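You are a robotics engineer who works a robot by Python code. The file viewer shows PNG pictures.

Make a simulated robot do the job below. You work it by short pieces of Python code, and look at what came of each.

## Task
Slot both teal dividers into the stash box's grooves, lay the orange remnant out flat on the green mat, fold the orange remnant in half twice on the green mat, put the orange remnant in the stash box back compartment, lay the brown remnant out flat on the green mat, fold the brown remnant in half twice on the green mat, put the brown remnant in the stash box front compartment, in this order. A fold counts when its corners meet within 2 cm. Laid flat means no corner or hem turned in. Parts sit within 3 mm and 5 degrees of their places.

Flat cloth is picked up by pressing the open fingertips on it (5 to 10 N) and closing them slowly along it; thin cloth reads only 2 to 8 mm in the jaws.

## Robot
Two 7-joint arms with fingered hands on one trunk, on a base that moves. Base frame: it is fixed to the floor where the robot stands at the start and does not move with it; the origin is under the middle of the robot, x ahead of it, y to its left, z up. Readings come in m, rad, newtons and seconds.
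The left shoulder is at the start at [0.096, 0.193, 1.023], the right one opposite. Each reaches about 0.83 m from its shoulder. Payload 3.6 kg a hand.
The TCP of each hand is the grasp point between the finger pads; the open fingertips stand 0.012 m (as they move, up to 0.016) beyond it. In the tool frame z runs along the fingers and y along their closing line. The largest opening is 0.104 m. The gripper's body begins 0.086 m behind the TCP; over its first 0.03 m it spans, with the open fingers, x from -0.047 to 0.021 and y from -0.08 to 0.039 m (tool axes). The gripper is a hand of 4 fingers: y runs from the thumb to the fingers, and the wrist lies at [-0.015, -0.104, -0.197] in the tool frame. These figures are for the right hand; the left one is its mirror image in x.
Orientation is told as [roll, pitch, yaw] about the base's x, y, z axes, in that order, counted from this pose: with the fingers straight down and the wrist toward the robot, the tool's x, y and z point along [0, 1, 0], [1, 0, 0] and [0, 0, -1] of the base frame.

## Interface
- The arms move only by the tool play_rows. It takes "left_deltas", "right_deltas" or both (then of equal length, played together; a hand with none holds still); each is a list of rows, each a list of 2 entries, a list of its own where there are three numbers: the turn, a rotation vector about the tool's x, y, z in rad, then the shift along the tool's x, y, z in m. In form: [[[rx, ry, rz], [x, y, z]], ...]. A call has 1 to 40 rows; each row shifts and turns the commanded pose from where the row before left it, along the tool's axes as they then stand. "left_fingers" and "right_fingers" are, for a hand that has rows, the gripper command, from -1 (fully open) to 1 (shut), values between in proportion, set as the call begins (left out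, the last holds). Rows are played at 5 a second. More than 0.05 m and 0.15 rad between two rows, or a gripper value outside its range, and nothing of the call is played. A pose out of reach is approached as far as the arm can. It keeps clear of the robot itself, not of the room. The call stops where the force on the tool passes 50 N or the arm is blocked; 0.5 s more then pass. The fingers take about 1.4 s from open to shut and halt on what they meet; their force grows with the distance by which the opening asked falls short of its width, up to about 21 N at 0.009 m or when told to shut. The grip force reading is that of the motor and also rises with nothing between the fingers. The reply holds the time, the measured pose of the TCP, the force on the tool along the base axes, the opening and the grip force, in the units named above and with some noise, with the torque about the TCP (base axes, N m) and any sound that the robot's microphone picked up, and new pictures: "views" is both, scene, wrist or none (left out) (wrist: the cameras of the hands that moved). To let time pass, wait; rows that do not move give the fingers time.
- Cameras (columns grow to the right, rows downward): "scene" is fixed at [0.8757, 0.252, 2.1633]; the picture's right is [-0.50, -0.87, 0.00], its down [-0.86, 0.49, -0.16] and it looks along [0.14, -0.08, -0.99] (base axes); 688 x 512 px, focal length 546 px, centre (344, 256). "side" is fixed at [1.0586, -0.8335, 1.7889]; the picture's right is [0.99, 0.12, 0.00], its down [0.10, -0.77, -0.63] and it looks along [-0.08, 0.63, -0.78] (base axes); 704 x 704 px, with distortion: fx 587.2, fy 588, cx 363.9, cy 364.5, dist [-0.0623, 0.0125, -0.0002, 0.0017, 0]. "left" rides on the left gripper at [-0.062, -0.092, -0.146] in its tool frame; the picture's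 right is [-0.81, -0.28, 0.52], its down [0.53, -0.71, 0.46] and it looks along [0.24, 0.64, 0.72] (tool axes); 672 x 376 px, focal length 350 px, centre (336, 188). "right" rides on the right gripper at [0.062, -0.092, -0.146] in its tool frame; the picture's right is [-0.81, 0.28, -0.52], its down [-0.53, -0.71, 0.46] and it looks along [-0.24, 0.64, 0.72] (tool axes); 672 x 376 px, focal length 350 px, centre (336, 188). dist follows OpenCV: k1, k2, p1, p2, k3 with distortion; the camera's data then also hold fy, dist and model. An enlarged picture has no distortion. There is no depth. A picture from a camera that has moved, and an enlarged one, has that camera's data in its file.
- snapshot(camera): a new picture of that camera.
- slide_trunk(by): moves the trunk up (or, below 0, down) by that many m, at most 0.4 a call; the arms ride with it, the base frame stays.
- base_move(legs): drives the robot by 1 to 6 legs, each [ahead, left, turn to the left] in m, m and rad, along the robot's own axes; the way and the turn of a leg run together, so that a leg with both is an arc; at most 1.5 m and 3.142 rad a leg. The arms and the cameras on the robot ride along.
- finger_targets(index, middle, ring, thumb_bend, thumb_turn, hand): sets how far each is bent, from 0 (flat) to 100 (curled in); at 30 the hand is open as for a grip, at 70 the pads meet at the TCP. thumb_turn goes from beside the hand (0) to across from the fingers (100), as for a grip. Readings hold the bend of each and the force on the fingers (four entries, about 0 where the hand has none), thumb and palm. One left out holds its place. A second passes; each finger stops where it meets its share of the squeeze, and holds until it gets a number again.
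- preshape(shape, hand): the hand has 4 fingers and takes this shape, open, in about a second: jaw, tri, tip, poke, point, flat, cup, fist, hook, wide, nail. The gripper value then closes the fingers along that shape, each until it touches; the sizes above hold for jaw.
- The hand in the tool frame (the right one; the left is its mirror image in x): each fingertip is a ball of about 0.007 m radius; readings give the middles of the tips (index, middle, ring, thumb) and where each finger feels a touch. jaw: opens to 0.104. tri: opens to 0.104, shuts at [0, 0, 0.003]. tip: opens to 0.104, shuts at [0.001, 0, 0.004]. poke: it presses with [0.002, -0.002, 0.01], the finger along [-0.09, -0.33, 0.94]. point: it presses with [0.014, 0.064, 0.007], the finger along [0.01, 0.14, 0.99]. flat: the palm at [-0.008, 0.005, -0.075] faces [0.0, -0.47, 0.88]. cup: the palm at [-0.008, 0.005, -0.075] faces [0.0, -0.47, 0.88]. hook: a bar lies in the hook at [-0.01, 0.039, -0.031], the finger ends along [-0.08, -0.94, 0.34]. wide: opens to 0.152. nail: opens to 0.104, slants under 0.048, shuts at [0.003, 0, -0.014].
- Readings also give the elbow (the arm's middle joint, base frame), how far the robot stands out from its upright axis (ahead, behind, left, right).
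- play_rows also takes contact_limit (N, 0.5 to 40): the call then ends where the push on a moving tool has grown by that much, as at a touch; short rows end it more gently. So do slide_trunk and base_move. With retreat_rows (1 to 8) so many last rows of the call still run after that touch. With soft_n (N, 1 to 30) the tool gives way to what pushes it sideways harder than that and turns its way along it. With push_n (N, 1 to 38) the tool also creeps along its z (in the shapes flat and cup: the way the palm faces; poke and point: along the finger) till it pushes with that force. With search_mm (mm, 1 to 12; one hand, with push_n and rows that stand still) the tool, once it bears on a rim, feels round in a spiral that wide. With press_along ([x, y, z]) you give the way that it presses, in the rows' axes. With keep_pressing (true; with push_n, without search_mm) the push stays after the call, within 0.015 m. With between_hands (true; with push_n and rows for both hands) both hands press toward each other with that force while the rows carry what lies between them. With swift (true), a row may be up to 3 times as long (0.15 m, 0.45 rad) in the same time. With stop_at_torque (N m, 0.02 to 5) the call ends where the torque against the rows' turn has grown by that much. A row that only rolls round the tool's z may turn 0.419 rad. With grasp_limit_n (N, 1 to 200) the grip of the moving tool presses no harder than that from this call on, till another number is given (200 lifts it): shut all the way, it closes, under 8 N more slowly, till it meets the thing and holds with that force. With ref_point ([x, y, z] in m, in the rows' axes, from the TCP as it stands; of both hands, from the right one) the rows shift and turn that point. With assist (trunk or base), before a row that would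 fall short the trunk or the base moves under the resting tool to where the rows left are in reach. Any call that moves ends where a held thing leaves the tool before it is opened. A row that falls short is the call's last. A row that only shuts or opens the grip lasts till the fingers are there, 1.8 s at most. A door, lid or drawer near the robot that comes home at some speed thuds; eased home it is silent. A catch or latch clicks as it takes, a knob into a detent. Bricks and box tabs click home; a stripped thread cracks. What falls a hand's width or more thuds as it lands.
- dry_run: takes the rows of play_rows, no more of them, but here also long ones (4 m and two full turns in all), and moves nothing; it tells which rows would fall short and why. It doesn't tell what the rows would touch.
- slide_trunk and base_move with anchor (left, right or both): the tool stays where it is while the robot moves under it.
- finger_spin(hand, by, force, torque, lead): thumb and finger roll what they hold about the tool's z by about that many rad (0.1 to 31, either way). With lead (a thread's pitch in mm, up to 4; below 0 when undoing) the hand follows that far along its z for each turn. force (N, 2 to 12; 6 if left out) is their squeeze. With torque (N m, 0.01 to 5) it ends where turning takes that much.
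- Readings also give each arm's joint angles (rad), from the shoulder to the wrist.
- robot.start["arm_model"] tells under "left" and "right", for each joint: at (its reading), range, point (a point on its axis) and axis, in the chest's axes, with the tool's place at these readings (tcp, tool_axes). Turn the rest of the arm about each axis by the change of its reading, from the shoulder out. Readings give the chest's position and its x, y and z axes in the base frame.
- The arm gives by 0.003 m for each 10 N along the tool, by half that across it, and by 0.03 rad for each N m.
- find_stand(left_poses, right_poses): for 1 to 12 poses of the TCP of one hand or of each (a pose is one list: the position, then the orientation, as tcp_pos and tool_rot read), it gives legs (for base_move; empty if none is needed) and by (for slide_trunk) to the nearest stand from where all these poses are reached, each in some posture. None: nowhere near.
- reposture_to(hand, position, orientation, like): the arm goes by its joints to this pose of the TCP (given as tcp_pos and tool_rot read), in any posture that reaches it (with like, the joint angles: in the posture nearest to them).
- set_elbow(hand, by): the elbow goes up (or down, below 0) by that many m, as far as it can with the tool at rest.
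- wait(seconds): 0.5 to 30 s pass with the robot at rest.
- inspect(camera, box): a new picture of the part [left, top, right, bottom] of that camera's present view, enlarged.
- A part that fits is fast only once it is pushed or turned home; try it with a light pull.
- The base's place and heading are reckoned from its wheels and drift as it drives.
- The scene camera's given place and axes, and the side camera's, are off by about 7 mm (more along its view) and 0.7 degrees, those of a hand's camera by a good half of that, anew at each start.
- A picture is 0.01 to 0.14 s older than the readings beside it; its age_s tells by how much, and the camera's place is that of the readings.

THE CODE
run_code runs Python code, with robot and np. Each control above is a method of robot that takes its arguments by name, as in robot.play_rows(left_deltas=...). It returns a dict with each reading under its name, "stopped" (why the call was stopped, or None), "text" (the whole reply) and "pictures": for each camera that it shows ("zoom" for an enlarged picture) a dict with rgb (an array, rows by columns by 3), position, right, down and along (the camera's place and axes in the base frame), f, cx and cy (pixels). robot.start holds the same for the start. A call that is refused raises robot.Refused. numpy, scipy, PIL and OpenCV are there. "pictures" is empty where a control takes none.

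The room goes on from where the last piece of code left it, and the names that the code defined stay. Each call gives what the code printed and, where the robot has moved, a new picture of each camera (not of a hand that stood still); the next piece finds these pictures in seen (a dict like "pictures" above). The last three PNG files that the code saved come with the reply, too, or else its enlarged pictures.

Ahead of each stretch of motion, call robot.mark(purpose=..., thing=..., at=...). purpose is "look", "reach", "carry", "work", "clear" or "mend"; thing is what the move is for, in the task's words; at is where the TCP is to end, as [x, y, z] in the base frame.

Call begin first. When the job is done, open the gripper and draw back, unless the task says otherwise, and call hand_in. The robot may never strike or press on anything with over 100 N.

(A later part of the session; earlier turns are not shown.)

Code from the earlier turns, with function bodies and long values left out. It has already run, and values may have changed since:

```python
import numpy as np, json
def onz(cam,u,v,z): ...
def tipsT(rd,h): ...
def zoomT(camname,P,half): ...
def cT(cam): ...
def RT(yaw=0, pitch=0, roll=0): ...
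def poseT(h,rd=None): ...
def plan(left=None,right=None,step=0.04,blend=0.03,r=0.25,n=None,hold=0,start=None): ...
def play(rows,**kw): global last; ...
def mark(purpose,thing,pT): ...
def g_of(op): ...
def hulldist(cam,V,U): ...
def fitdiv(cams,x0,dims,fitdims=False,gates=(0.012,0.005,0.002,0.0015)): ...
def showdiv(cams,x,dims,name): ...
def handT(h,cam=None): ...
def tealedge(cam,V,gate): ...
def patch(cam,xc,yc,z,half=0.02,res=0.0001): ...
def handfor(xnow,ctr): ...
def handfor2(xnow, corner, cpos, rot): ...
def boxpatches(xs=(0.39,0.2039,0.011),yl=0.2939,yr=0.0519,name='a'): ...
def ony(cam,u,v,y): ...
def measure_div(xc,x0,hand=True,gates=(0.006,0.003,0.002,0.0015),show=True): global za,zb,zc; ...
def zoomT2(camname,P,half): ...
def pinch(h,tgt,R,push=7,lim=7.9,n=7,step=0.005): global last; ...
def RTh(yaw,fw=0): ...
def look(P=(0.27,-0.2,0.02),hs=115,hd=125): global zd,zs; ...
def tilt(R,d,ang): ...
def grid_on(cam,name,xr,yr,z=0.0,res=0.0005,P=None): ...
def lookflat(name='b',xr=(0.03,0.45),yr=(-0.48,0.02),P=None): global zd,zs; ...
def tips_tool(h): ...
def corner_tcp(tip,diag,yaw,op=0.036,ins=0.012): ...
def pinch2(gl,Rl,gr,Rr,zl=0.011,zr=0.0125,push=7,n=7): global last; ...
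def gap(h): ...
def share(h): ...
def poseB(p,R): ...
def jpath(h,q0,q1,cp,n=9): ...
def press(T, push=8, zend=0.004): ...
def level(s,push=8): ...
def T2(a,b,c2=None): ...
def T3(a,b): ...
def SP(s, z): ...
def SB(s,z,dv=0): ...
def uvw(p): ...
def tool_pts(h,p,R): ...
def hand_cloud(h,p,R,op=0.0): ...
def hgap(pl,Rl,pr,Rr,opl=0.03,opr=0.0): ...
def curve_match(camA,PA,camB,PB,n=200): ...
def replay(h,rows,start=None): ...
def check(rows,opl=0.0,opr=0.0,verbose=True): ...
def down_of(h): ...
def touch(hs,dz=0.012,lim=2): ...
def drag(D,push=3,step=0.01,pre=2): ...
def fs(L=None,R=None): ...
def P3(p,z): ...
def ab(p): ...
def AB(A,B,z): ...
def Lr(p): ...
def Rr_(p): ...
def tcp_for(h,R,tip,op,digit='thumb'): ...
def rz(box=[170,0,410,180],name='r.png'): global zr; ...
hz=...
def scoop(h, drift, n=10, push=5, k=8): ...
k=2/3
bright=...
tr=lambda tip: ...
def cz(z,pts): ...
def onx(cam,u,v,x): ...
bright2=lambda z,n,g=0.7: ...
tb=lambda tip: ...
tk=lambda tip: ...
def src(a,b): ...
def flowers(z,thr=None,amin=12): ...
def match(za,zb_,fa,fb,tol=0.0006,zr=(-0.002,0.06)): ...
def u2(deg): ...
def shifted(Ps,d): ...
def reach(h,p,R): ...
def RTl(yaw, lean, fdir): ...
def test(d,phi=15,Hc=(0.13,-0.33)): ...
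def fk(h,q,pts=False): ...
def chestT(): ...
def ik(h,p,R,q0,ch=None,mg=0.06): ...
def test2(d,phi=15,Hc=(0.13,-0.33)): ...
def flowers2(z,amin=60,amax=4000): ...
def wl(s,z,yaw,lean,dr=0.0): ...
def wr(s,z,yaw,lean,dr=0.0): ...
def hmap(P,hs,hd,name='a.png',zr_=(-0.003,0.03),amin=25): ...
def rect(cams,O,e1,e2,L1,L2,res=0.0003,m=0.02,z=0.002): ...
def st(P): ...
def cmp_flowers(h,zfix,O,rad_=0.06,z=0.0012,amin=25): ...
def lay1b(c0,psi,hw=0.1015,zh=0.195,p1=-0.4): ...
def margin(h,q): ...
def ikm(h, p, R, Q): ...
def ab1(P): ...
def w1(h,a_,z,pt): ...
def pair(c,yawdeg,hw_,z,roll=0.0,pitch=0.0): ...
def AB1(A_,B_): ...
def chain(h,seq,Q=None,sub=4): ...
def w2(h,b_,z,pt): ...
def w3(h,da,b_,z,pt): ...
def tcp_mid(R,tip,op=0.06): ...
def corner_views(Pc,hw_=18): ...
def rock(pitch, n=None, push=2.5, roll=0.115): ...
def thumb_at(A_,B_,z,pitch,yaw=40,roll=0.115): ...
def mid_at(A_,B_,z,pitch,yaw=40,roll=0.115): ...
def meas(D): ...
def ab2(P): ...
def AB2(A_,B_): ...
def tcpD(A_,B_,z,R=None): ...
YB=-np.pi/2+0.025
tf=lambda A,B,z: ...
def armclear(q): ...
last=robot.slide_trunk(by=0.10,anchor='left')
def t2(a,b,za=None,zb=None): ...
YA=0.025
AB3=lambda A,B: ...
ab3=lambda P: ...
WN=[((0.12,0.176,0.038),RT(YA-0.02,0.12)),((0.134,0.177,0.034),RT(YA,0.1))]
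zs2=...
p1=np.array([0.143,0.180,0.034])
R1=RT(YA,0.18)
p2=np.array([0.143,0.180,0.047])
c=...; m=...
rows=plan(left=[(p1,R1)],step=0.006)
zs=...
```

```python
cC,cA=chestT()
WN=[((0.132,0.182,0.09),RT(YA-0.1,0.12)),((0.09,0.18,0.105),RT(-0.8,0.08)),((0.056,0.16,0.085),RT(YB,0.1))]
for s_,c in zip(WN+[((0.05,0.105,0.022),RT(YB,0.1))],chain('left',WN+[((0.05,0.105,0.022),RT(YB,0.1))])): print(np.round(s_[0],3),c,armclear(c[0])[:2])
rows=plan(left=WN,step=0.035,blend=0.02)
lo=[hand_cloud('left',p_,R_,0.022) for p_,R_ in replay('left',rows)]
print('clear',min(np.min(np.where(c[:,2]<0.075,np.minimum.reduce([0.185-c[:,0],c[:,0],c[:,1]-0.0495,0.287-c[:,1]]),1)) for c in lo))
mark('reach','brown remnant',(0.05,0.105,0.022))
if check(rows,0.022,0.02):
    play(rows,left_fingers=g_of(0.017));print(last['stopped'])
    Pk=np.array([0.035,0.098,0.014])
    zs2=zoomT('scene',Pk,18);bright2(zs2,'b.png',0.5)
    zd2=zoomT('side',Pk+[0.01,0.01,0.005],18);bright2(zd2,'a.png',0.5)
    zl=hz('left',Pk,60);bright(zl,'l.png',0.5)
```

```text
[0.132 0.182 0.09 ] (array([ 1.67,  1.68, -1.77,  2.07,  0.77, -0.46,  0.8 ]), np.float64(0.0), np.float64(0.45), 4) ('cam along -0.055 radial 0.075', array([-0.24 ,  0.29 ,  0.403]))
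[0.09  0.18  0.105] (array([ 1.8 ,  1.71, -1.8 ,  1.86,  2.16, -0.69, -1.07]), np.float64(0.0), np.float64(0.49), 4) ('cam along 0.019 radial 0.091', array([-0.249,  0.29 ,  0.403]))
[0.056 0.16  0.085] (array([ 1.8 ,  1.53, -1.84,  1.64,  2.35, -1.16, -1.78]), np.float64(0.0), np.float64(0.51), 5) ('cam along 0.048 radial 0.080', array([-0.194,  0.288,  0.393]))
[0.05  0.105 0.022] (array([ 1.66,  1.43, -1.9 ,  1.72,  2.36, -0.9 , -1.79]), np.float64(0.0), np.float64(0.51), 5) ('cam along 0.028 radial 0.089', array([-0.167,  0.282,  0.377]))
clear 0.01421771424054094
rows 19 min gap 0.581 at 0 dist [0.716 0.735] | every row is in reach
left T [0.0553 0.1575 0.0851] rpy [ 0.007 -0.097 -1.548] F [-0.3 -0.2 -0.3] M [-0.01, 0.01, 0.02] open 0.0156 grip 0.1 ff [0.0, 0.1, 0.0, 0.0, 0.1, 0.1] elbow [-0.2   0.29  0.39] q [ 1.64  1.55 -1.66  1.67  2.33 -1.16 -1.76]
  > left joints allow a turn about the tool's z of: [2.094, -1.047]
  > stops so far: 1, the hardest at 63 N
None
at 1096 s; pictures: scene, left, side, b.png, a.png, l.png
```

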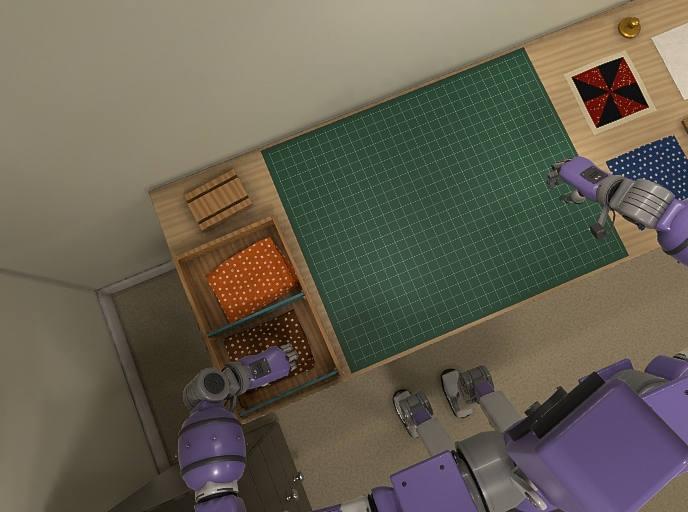

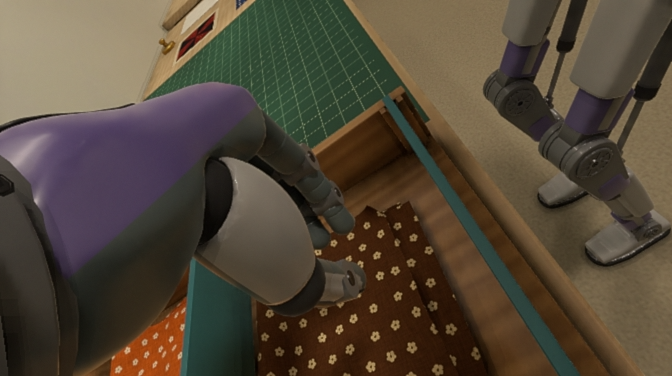

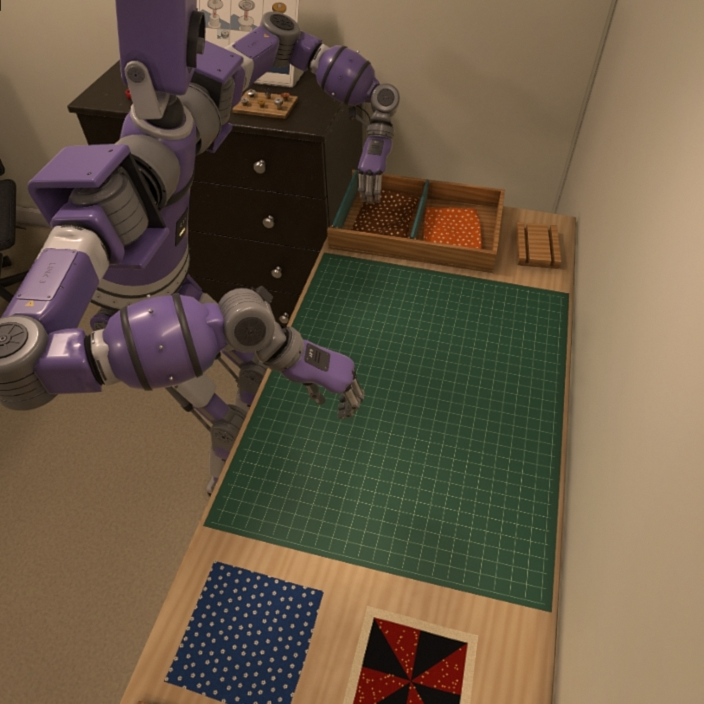

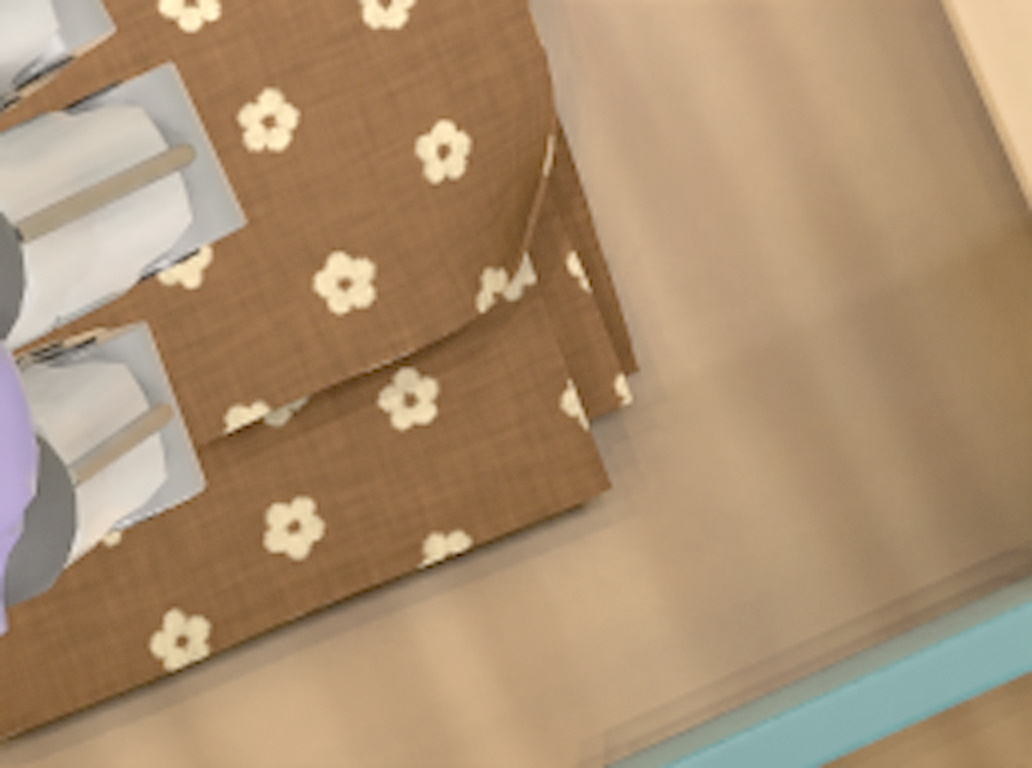

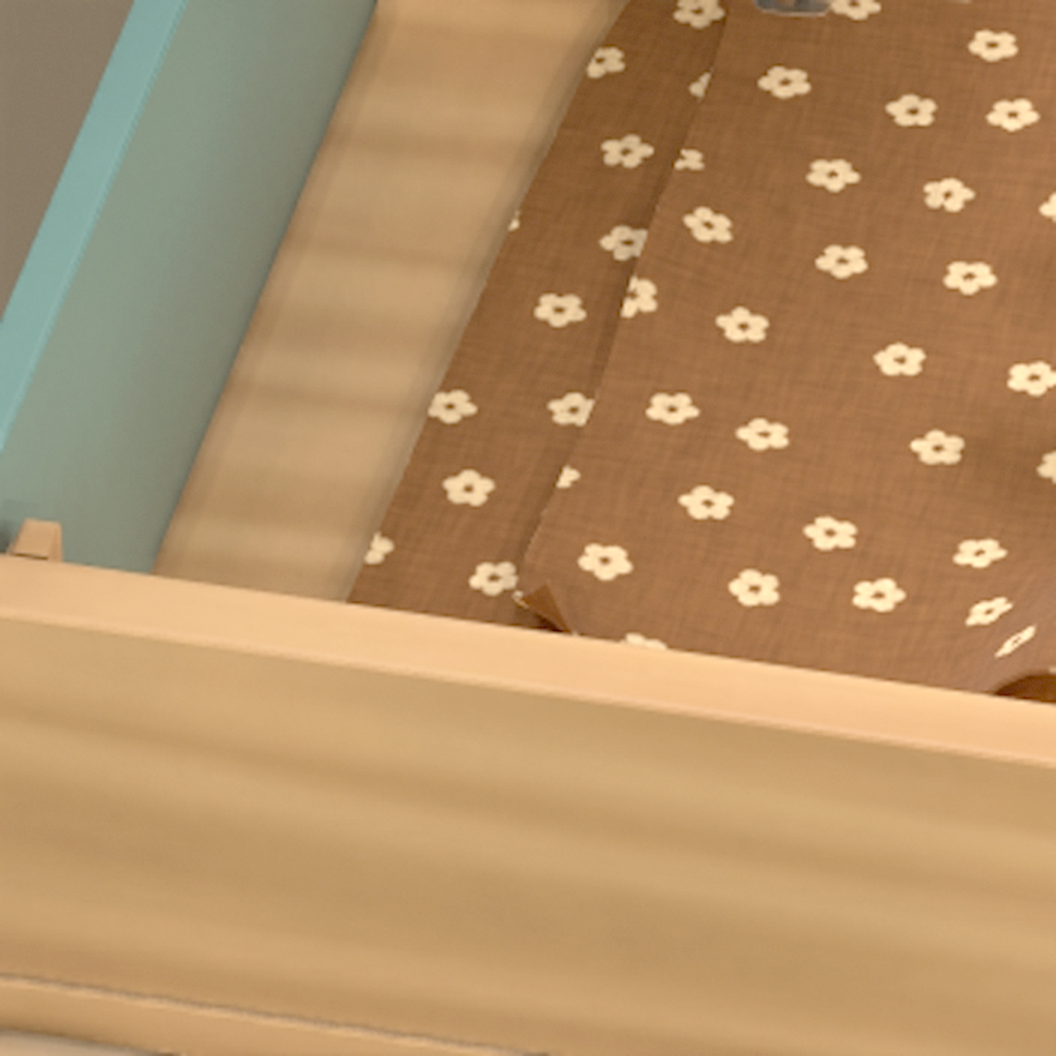

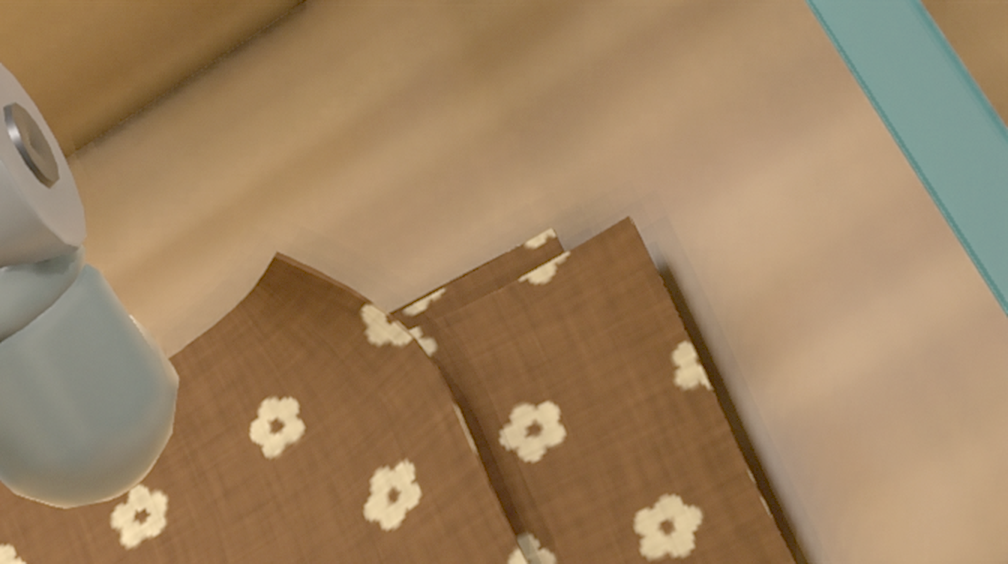

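```python
o=meas(dict(D=[(zs2,527,243),(zd2,547,586),(zl,277,252)],W=[(zs2,611,487),(zl,631,216)],Rc=[(zs2,632,402),(zl,553,229)],f1=[(zs2,345,283),(zd2,605,561),(zl,392,495)],f2=[(zs2,443,151),(zl,277,426)],fh=[(zs2,487,293),(zl,376,322)]))
for n,p in o.items(): print(n,p.round(4))
print('N',onz(zs2,637/1.5,369/1.5,0.008))
print('wall foot',onz(zl,200*k,75*k,0.007),'divider top',onz(zl,850*k,65*k,0.068),onz(zl,1000*k,300*k,0.068))
print(tips_tool('left'))
```

```text
D [-0.232   0.0773  0.0273] [0.0006, 0.0007, 0.0003]
W [-0.2508  0.0587  0.0096] [0.0007, 0.0007]
Rc [-0.2426  0.061   0.0079] [0.0005, 0.0005]
f1 [-0.2455  0.0915  0.0153] [0.0008, 0.0005, 0.0007]
f2 [-0.2293  0.0888  0.0132] [0.0004, 0.0004]
fh [-0.2391  0.0783  0.0196] [0.0003, 0.0003]
{'W-D': 0.0318, 'Rc-D': 0.0275, 'Rc-W': 0.0087, 'f1-D': 0.023, 'f1-W': 0.0337, 'f1-Rc': 0.0316, 'f2-D': 0.0184, 'f2-W': 0.0371, 'f2-Rc': 0.0312, 'f2-f1': 0.0166, 'fh-D': 0.0105, 'fh-W': 0.0249, 'fh-Rc': 0.0212, 'fh-f1': 0.0154, 'fh-f2': 0.0157}
D [0.0501 0.0924 0.0273]
W [0.0238 0.0949 0.0096]
Rc [0.0308 0.09   0.0079]
f1 [0.0523 0.1119 0.0153]
f2 [0.0606 0.0977 0.0132]
fh [0.0463 0.0984 0.0196]
N [0.034  0.0884 0.008 ]
wall foot [0.0575 0.0467 0.007 ] divider top [-0.0026  0.1407  0.068 ] [-0.003   0.1617  0.068 ]
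[[-0.0057  0.0143  0.005 ]
 [ 0.0108  0.0144  0.0038]
 [ 0.0281  0.0157 -0.0002]
 [ 0.0008 -0.0156  0.0032]]
at 1096 s; pictures: none, as the robot has not moved
```

```python
Rd=RT(YB,0.15);pD=np.array([0.0525,0.0985,0.0255])
c=hand_cloud('left',pD,Rd,0.02);m=c[:,2]<0.066;print('min y under rim',c[m,1].min().round(4))
rows=plan(left=[(pD+[0,0.008,0.04],Rd),(pD+[0,0.001,0.016],Rd)],step=0.025,blend=0.012)
mark('reach','brown remnant',pD)
if check(rows,0.02,0.02):
    play(rows,left_fingers=g_of(0.02))
    if not last['stopped']:
        play(plan(left=[(pD,Rd)],step=0.006,r=0),contact_limit=2)
    print(last['stopped']);print(tipsT(last,'left'))
    zl=hz('left',np.array([0.045,0.098,0.018]),60);bright(zl,'l.png',0.5)
    zd2=zoomT('side',np.array([0.05,0.09,0.04]),22);bright2(zd2,'a.png',0.6)
```

```text
min y under rim 0.0563
rows 4 min gap 0.579 at 2 dist [0.667 0.7  ] | every row is in reach
left T [0.0519 0.1005 0.0411] rpy [-0.004 -0.154 -1.546] F [-0.9 -1.   0. ] M [-0.03, 0.01, 0.02] open 0.0205 grip 0.0 ff [0.1, 0.0, 0.1, 0.0, 0.1, 0.1] elbow [-0.18  0.29  0.37] q [ 1.53  1.46 -1.69  1.74  2.37 -0.97 -1.77]
  > left joints allow a turn about the tool's z of: [2.269, -0.873]
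  > stops so far: 1, the hardest at 63 N
left T [0.0532 0.0979 0.0266] rpy [-0.003 -0.154 -1.546] F [0.4 0.6 0.1] M [-0.01, 0.02, -0.01] open 0.0205 grip 0.1 ff [0.0, 0.0, 0.0, 0.0, 0.0, 0.0] elbow [-0.17  0.29  0.37] q [ 1.5   1.43 -1.7   1.71  2.38 -0.94 -1.8 ]
  > left joints allow a turn about the tool's z of: [2.269, -0.873]
  > stops so far: 1, the hardest at 63 N
None
[[0.0481 0.0795 0.0252]
 [0.0649 0.0803 0.0263]
 [0.0817 0.0819 0.0291]
 [0.0524 0.1152 0.0208]]
at 1098 s; pictures: scene, left, side, l.png, a.png
```

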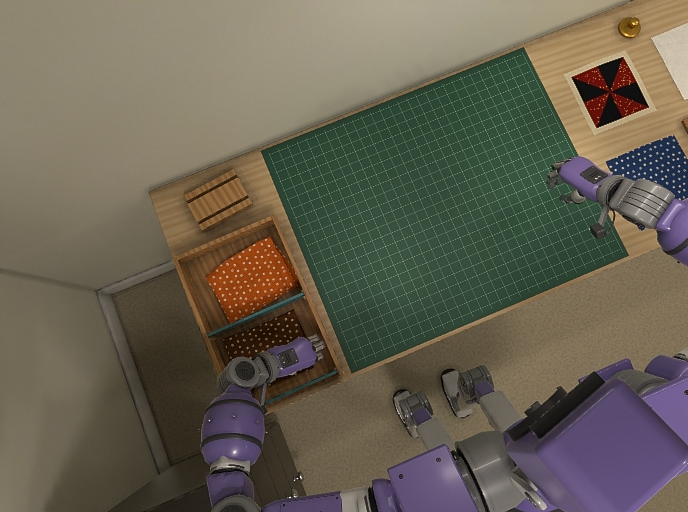

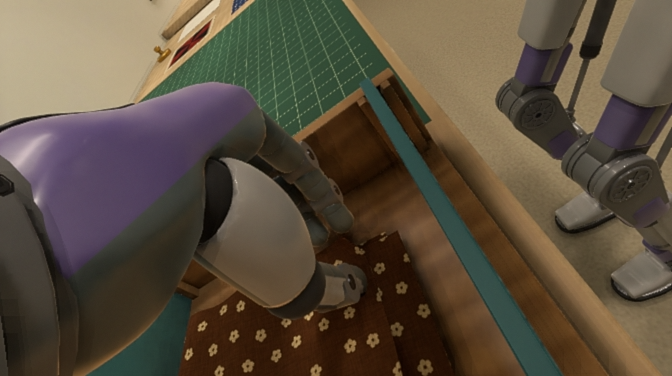

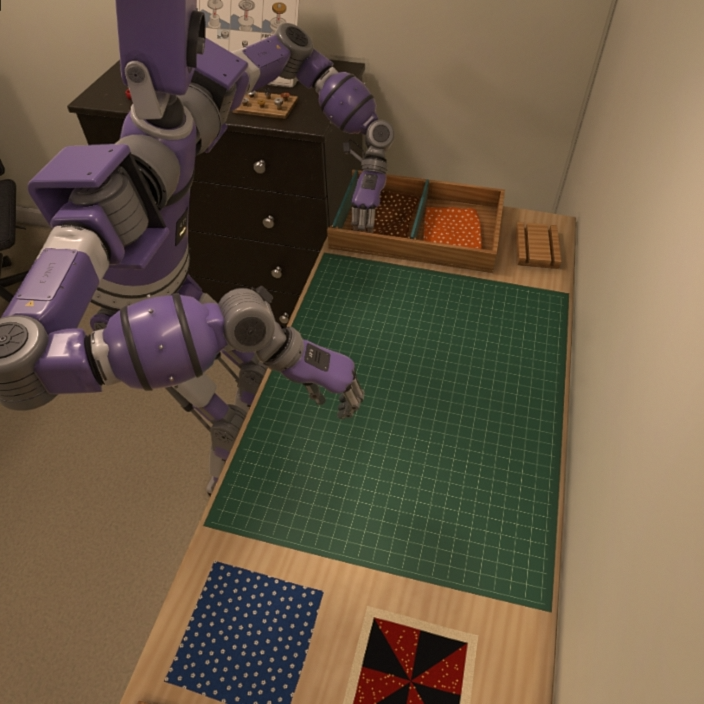

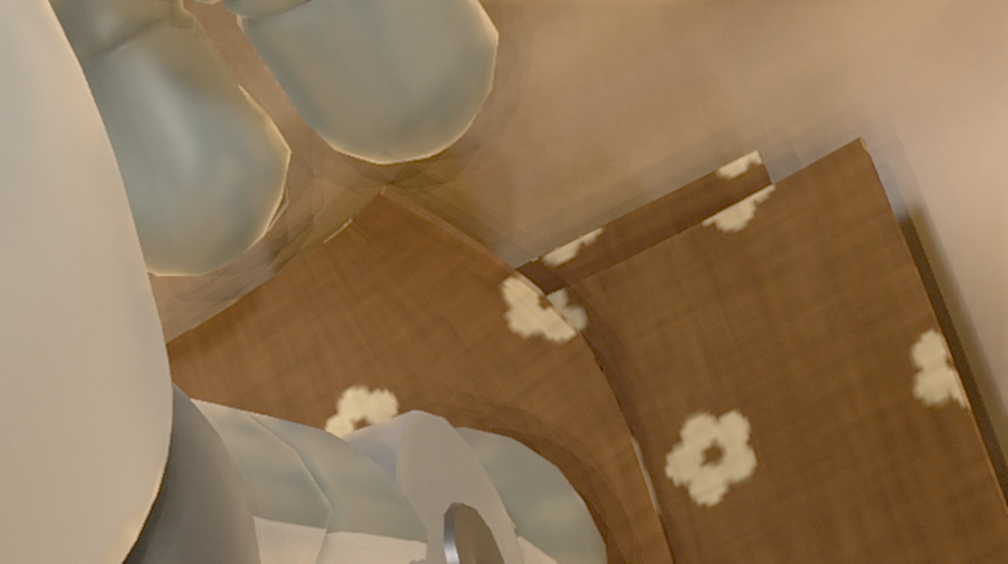

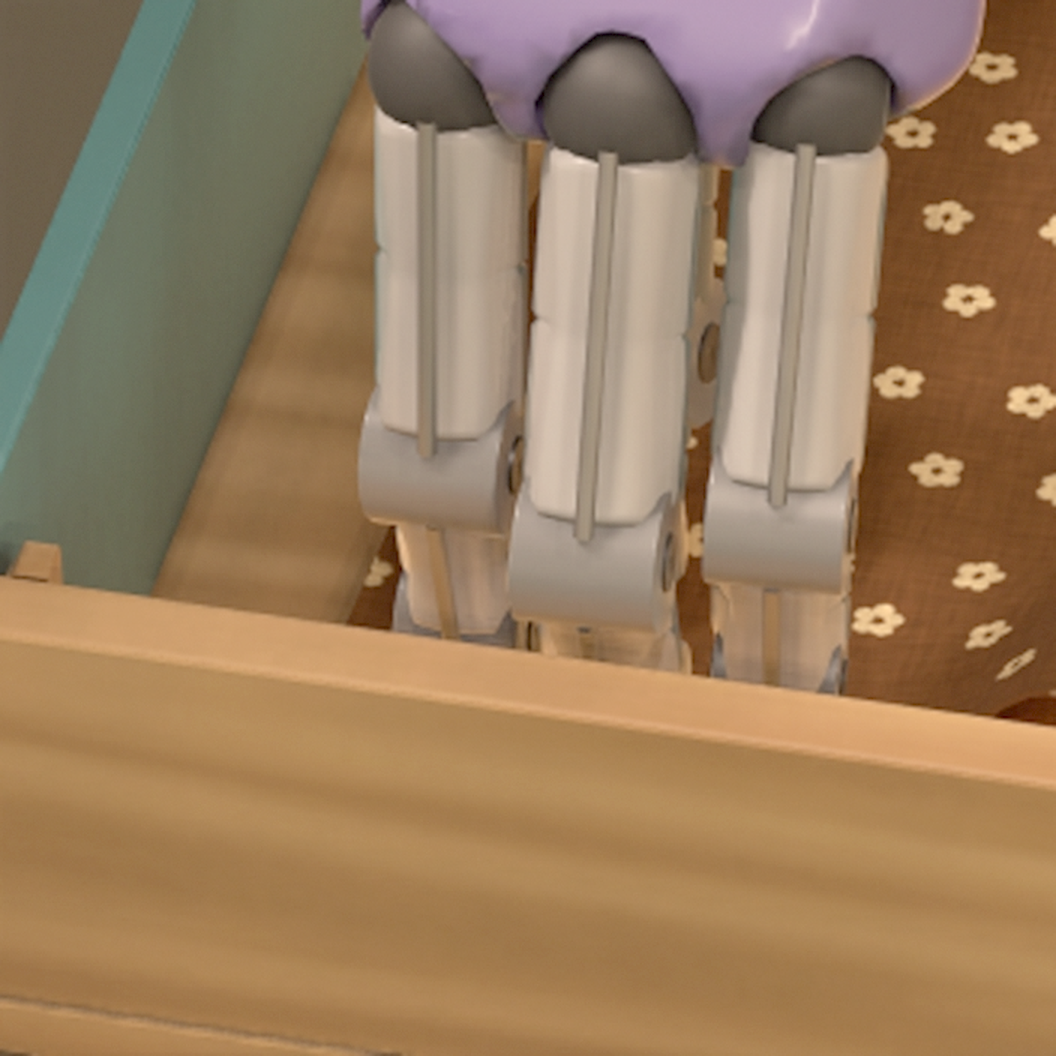

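```python
p,R=poseT('left')
mark('work','brown remnant',p+[-0.017,0.006,0.0])
rows=plan(left=[(p+[-0.001,0.0055,-0.003],R)],n=4,hold=3)
play(rows,grasp_limit_n=6,left_fingers=1)
print(last['stopped'],gap('left'));print(tipsT(last,'left'))
zl=hz('left',np.array([0.045,0.10,0.018]),60);bright(zl,'l.png',0.5)
```

```text
left T [0.0511 0.104  0.0237] rpy [-0.003 -0.153 -1.548] F [0.1 0.4 1.3] M [-0.04, 0.03, -0.01] open 0.0 grip 6.3 ff [0.0, 0.0, 0.0, 0.0, 0.1, 0.1] elbow [-0.17  0.29  0.37] q [ 1.49  1.43 -1.7   1.69  2.39 -0.95 -1.83]
  > left joints allow a turn about the tool's z of: [2.269, -0.873]
  > stops so far: 1, the hardest at 63 N
None 0.0081
[[0.0451 0.1003 0.0203]
 [0.0626 0.1016 0.0211]
 [0.0785 0.1048 0.0235]
 [0.0521 0.1089 0.0199]]
at 1100 s; pictures: scene, left, side, l.png
```

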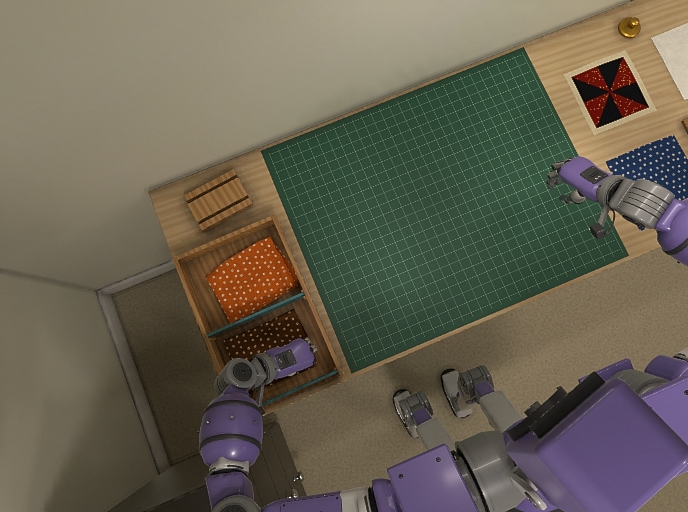

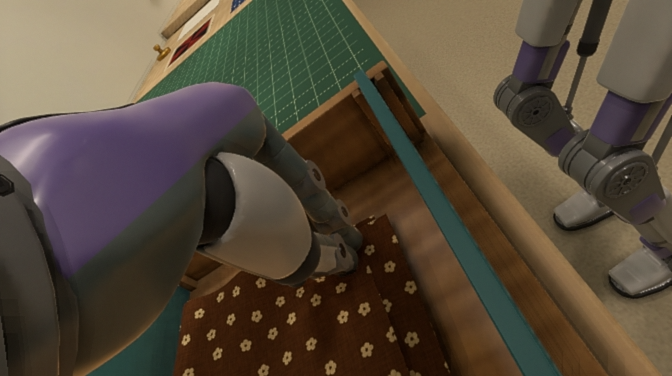

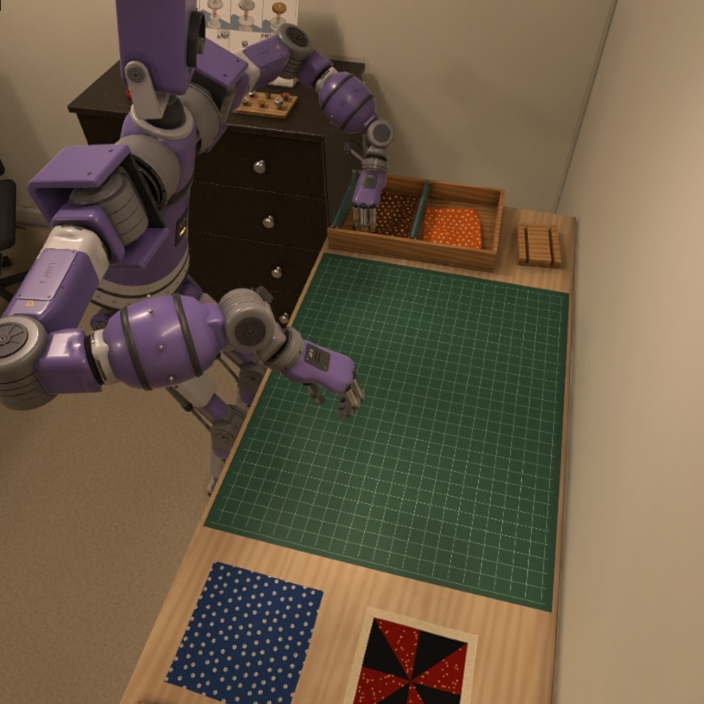

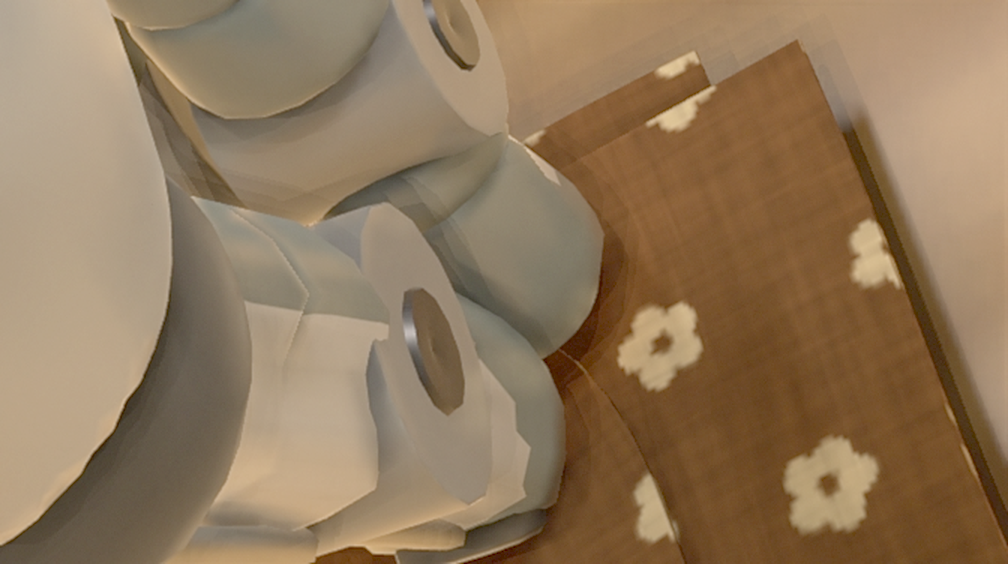

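```python
print('W before',onz(zl,799*k,41*k,0.0096),'hem',onz(zl,680*k,540*k,0.014))
p,R=poseT('left')
play(plan(left=[(p+[-0.002,0,0.004],R),(p+[-0.016,0.0005,0.004],R)],step=0.004,blend=0.002),contact_limit=3)
print(last['stopped'],gap('left'));print(tipsT(last,'left'))
zl=hz('left',np.array([0.035,0.108,0.016]),70);bright(zl,'l.png',0.5)
zd=zoomT('side',np.array([0.09,0.15,0.03]),40);bright2(zd,'a.png',0.6)
zs=zoomT('scene',np.array([0.09,0.15,0.02]),56);bright2(zs,'b.png',0.7)
```

```text
W before [0.0241 0.0867 0.0096] hem [0.0405 0.1194 0.014 ]
left T [0.0356 0.1039 0.0273] rpy [-0.003 -0.152 -1.547] F [-0.3  0.6  0.7] M [0.01, 0.01, -0.02] open 0.0 grip 5.9 ff [0.1, 0.0, 0.1, 0.0, 0.0, 0.0] elbow [-0.18  0.28  0.37] q [ 1.48  1.48 -1.7   1.75  2.38 -0.94 -1.83]
  > left joints allow a turn about the tool's z of: [2.269, -0.873]
  > stops so far: 1, the hardest at 63 N
None 0.0089
[[0.0279 0.099  0.0245]
 [0.0457 0.1008 0.0239]
 [0.0641 0.1012 0.0277]
 [0.0365 0.1088 0.0235]]
at 1105 s; pictures: scene, left, side, l.png, a.png, b.png
```

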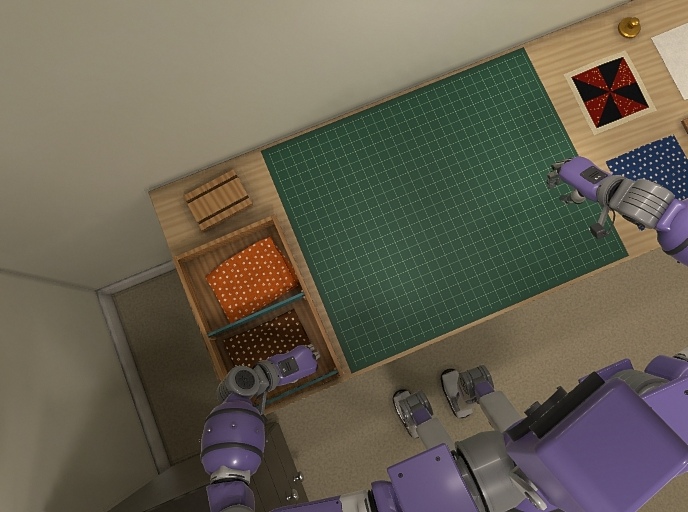

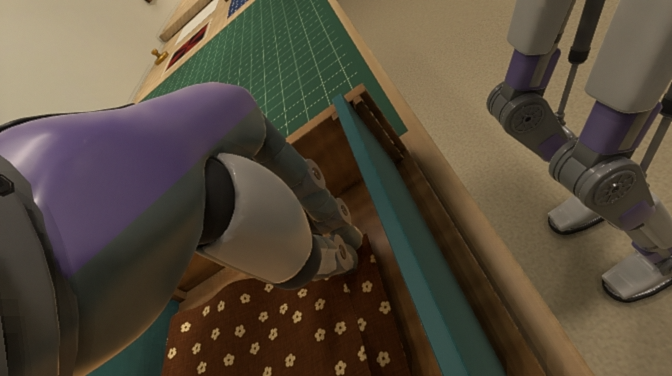

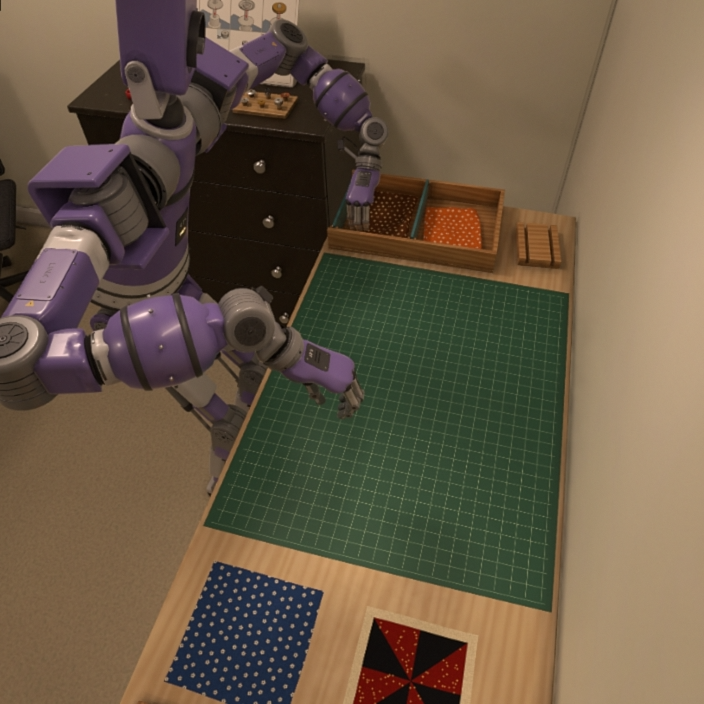

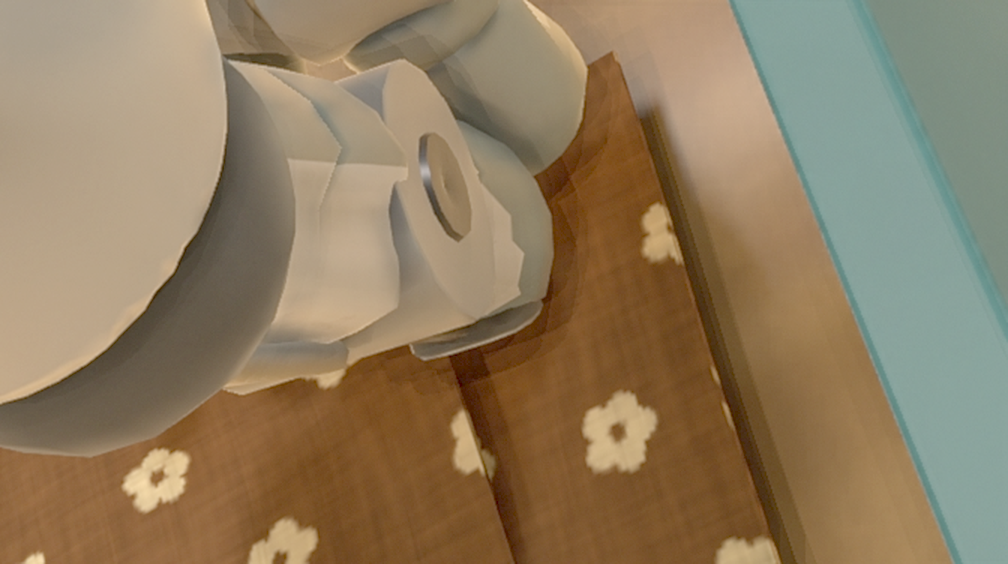

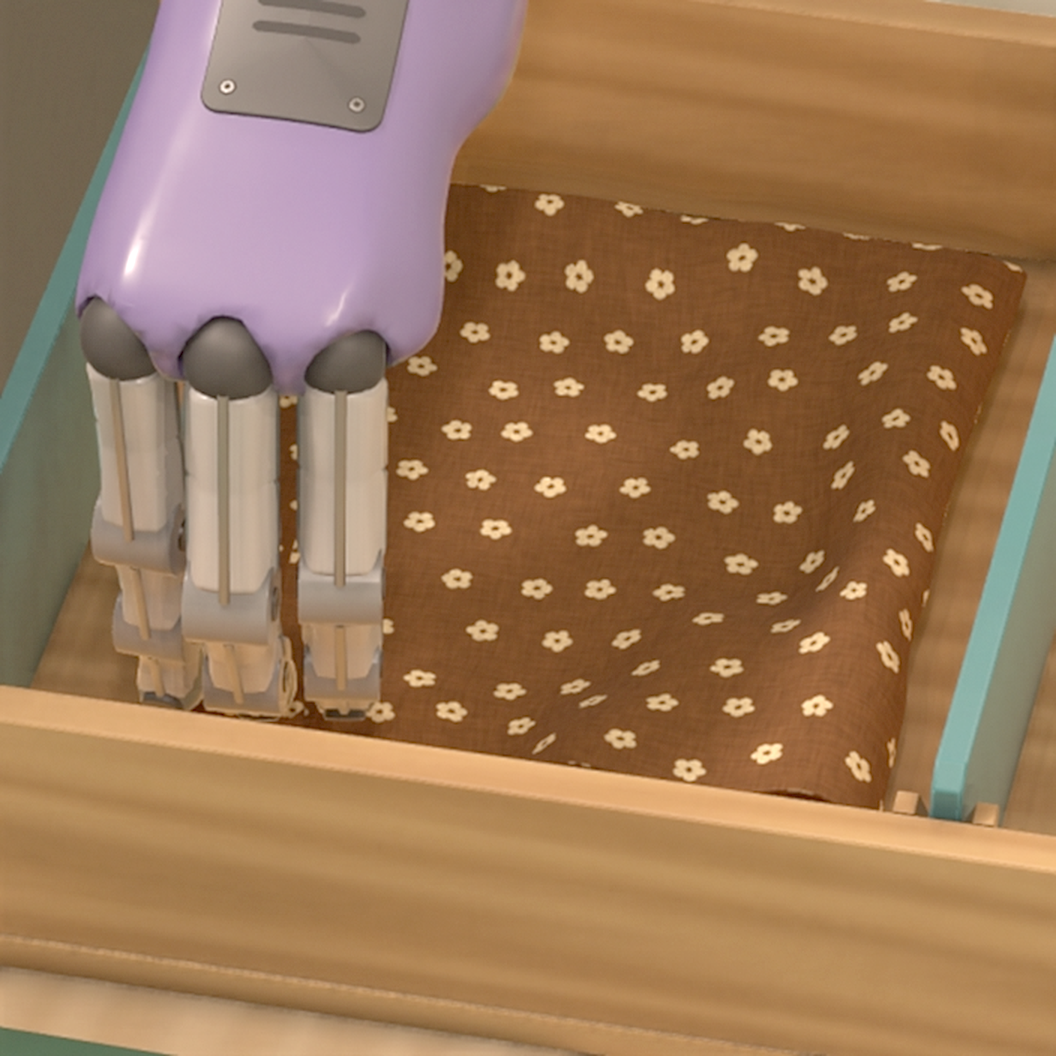

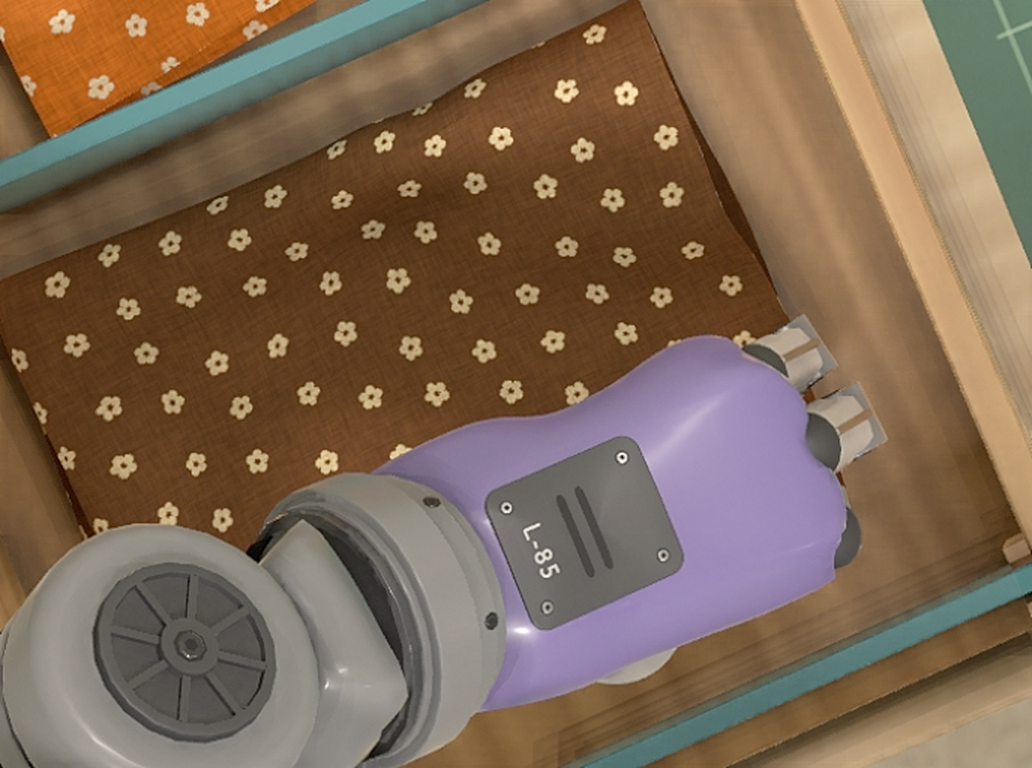

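```python
p,R=poseT('left')
mark('mend','brown remnant',(0.055,0.15,0.07))
rows=plan(left=[(p+[0.002,0.002,0.02],R),((0.055,0.15,0.07),RT(YB,0.12))],step=0.025,blend=0.01)
if check(rows,0.02,0.02):
    play(rows,left_fingers=g_of(0.02));print(last['stopped'])
    Pk=np.array([0.035,0.092,0.014])
    zs2=zoomT('scene',Pk,18);bright2(zs2,'b.png',0.5)
    zd2=zoomT('side',Pk+[0.01,0.01,0.005],18);bright2(zd2,'a.png',0.5)
    zl=hz('left',Pk,60);bright(zl,'l.png',0.5)
```

```text
rows 4 min gap 0.587 at 0 dist [0.676 0.709] | every row is in reach
left T [0.0549 0.1516 0.0704] rpy [ 0.003 -0.122 -1.54 ] F [ 0.2 -1.3  0.1] M [0.01, 0.02, 0.01] open 0.0205 grip 0.0 ff [0.1, 0.1, 0.0, 0.1, 0.0, 0.0] elbow [-0.2   0.29  0.38] q [ 1.54  1.53 -1.6   1.66  2.37 -1.12 -1.79]
  > left joints allow a turn about the tool's z of: [2.094, -1.047]
  > stops so far: 1, the hardest at 63 N
None
at 1108 s; pictures: scene, left, side, b.png, a.png, l.png
```

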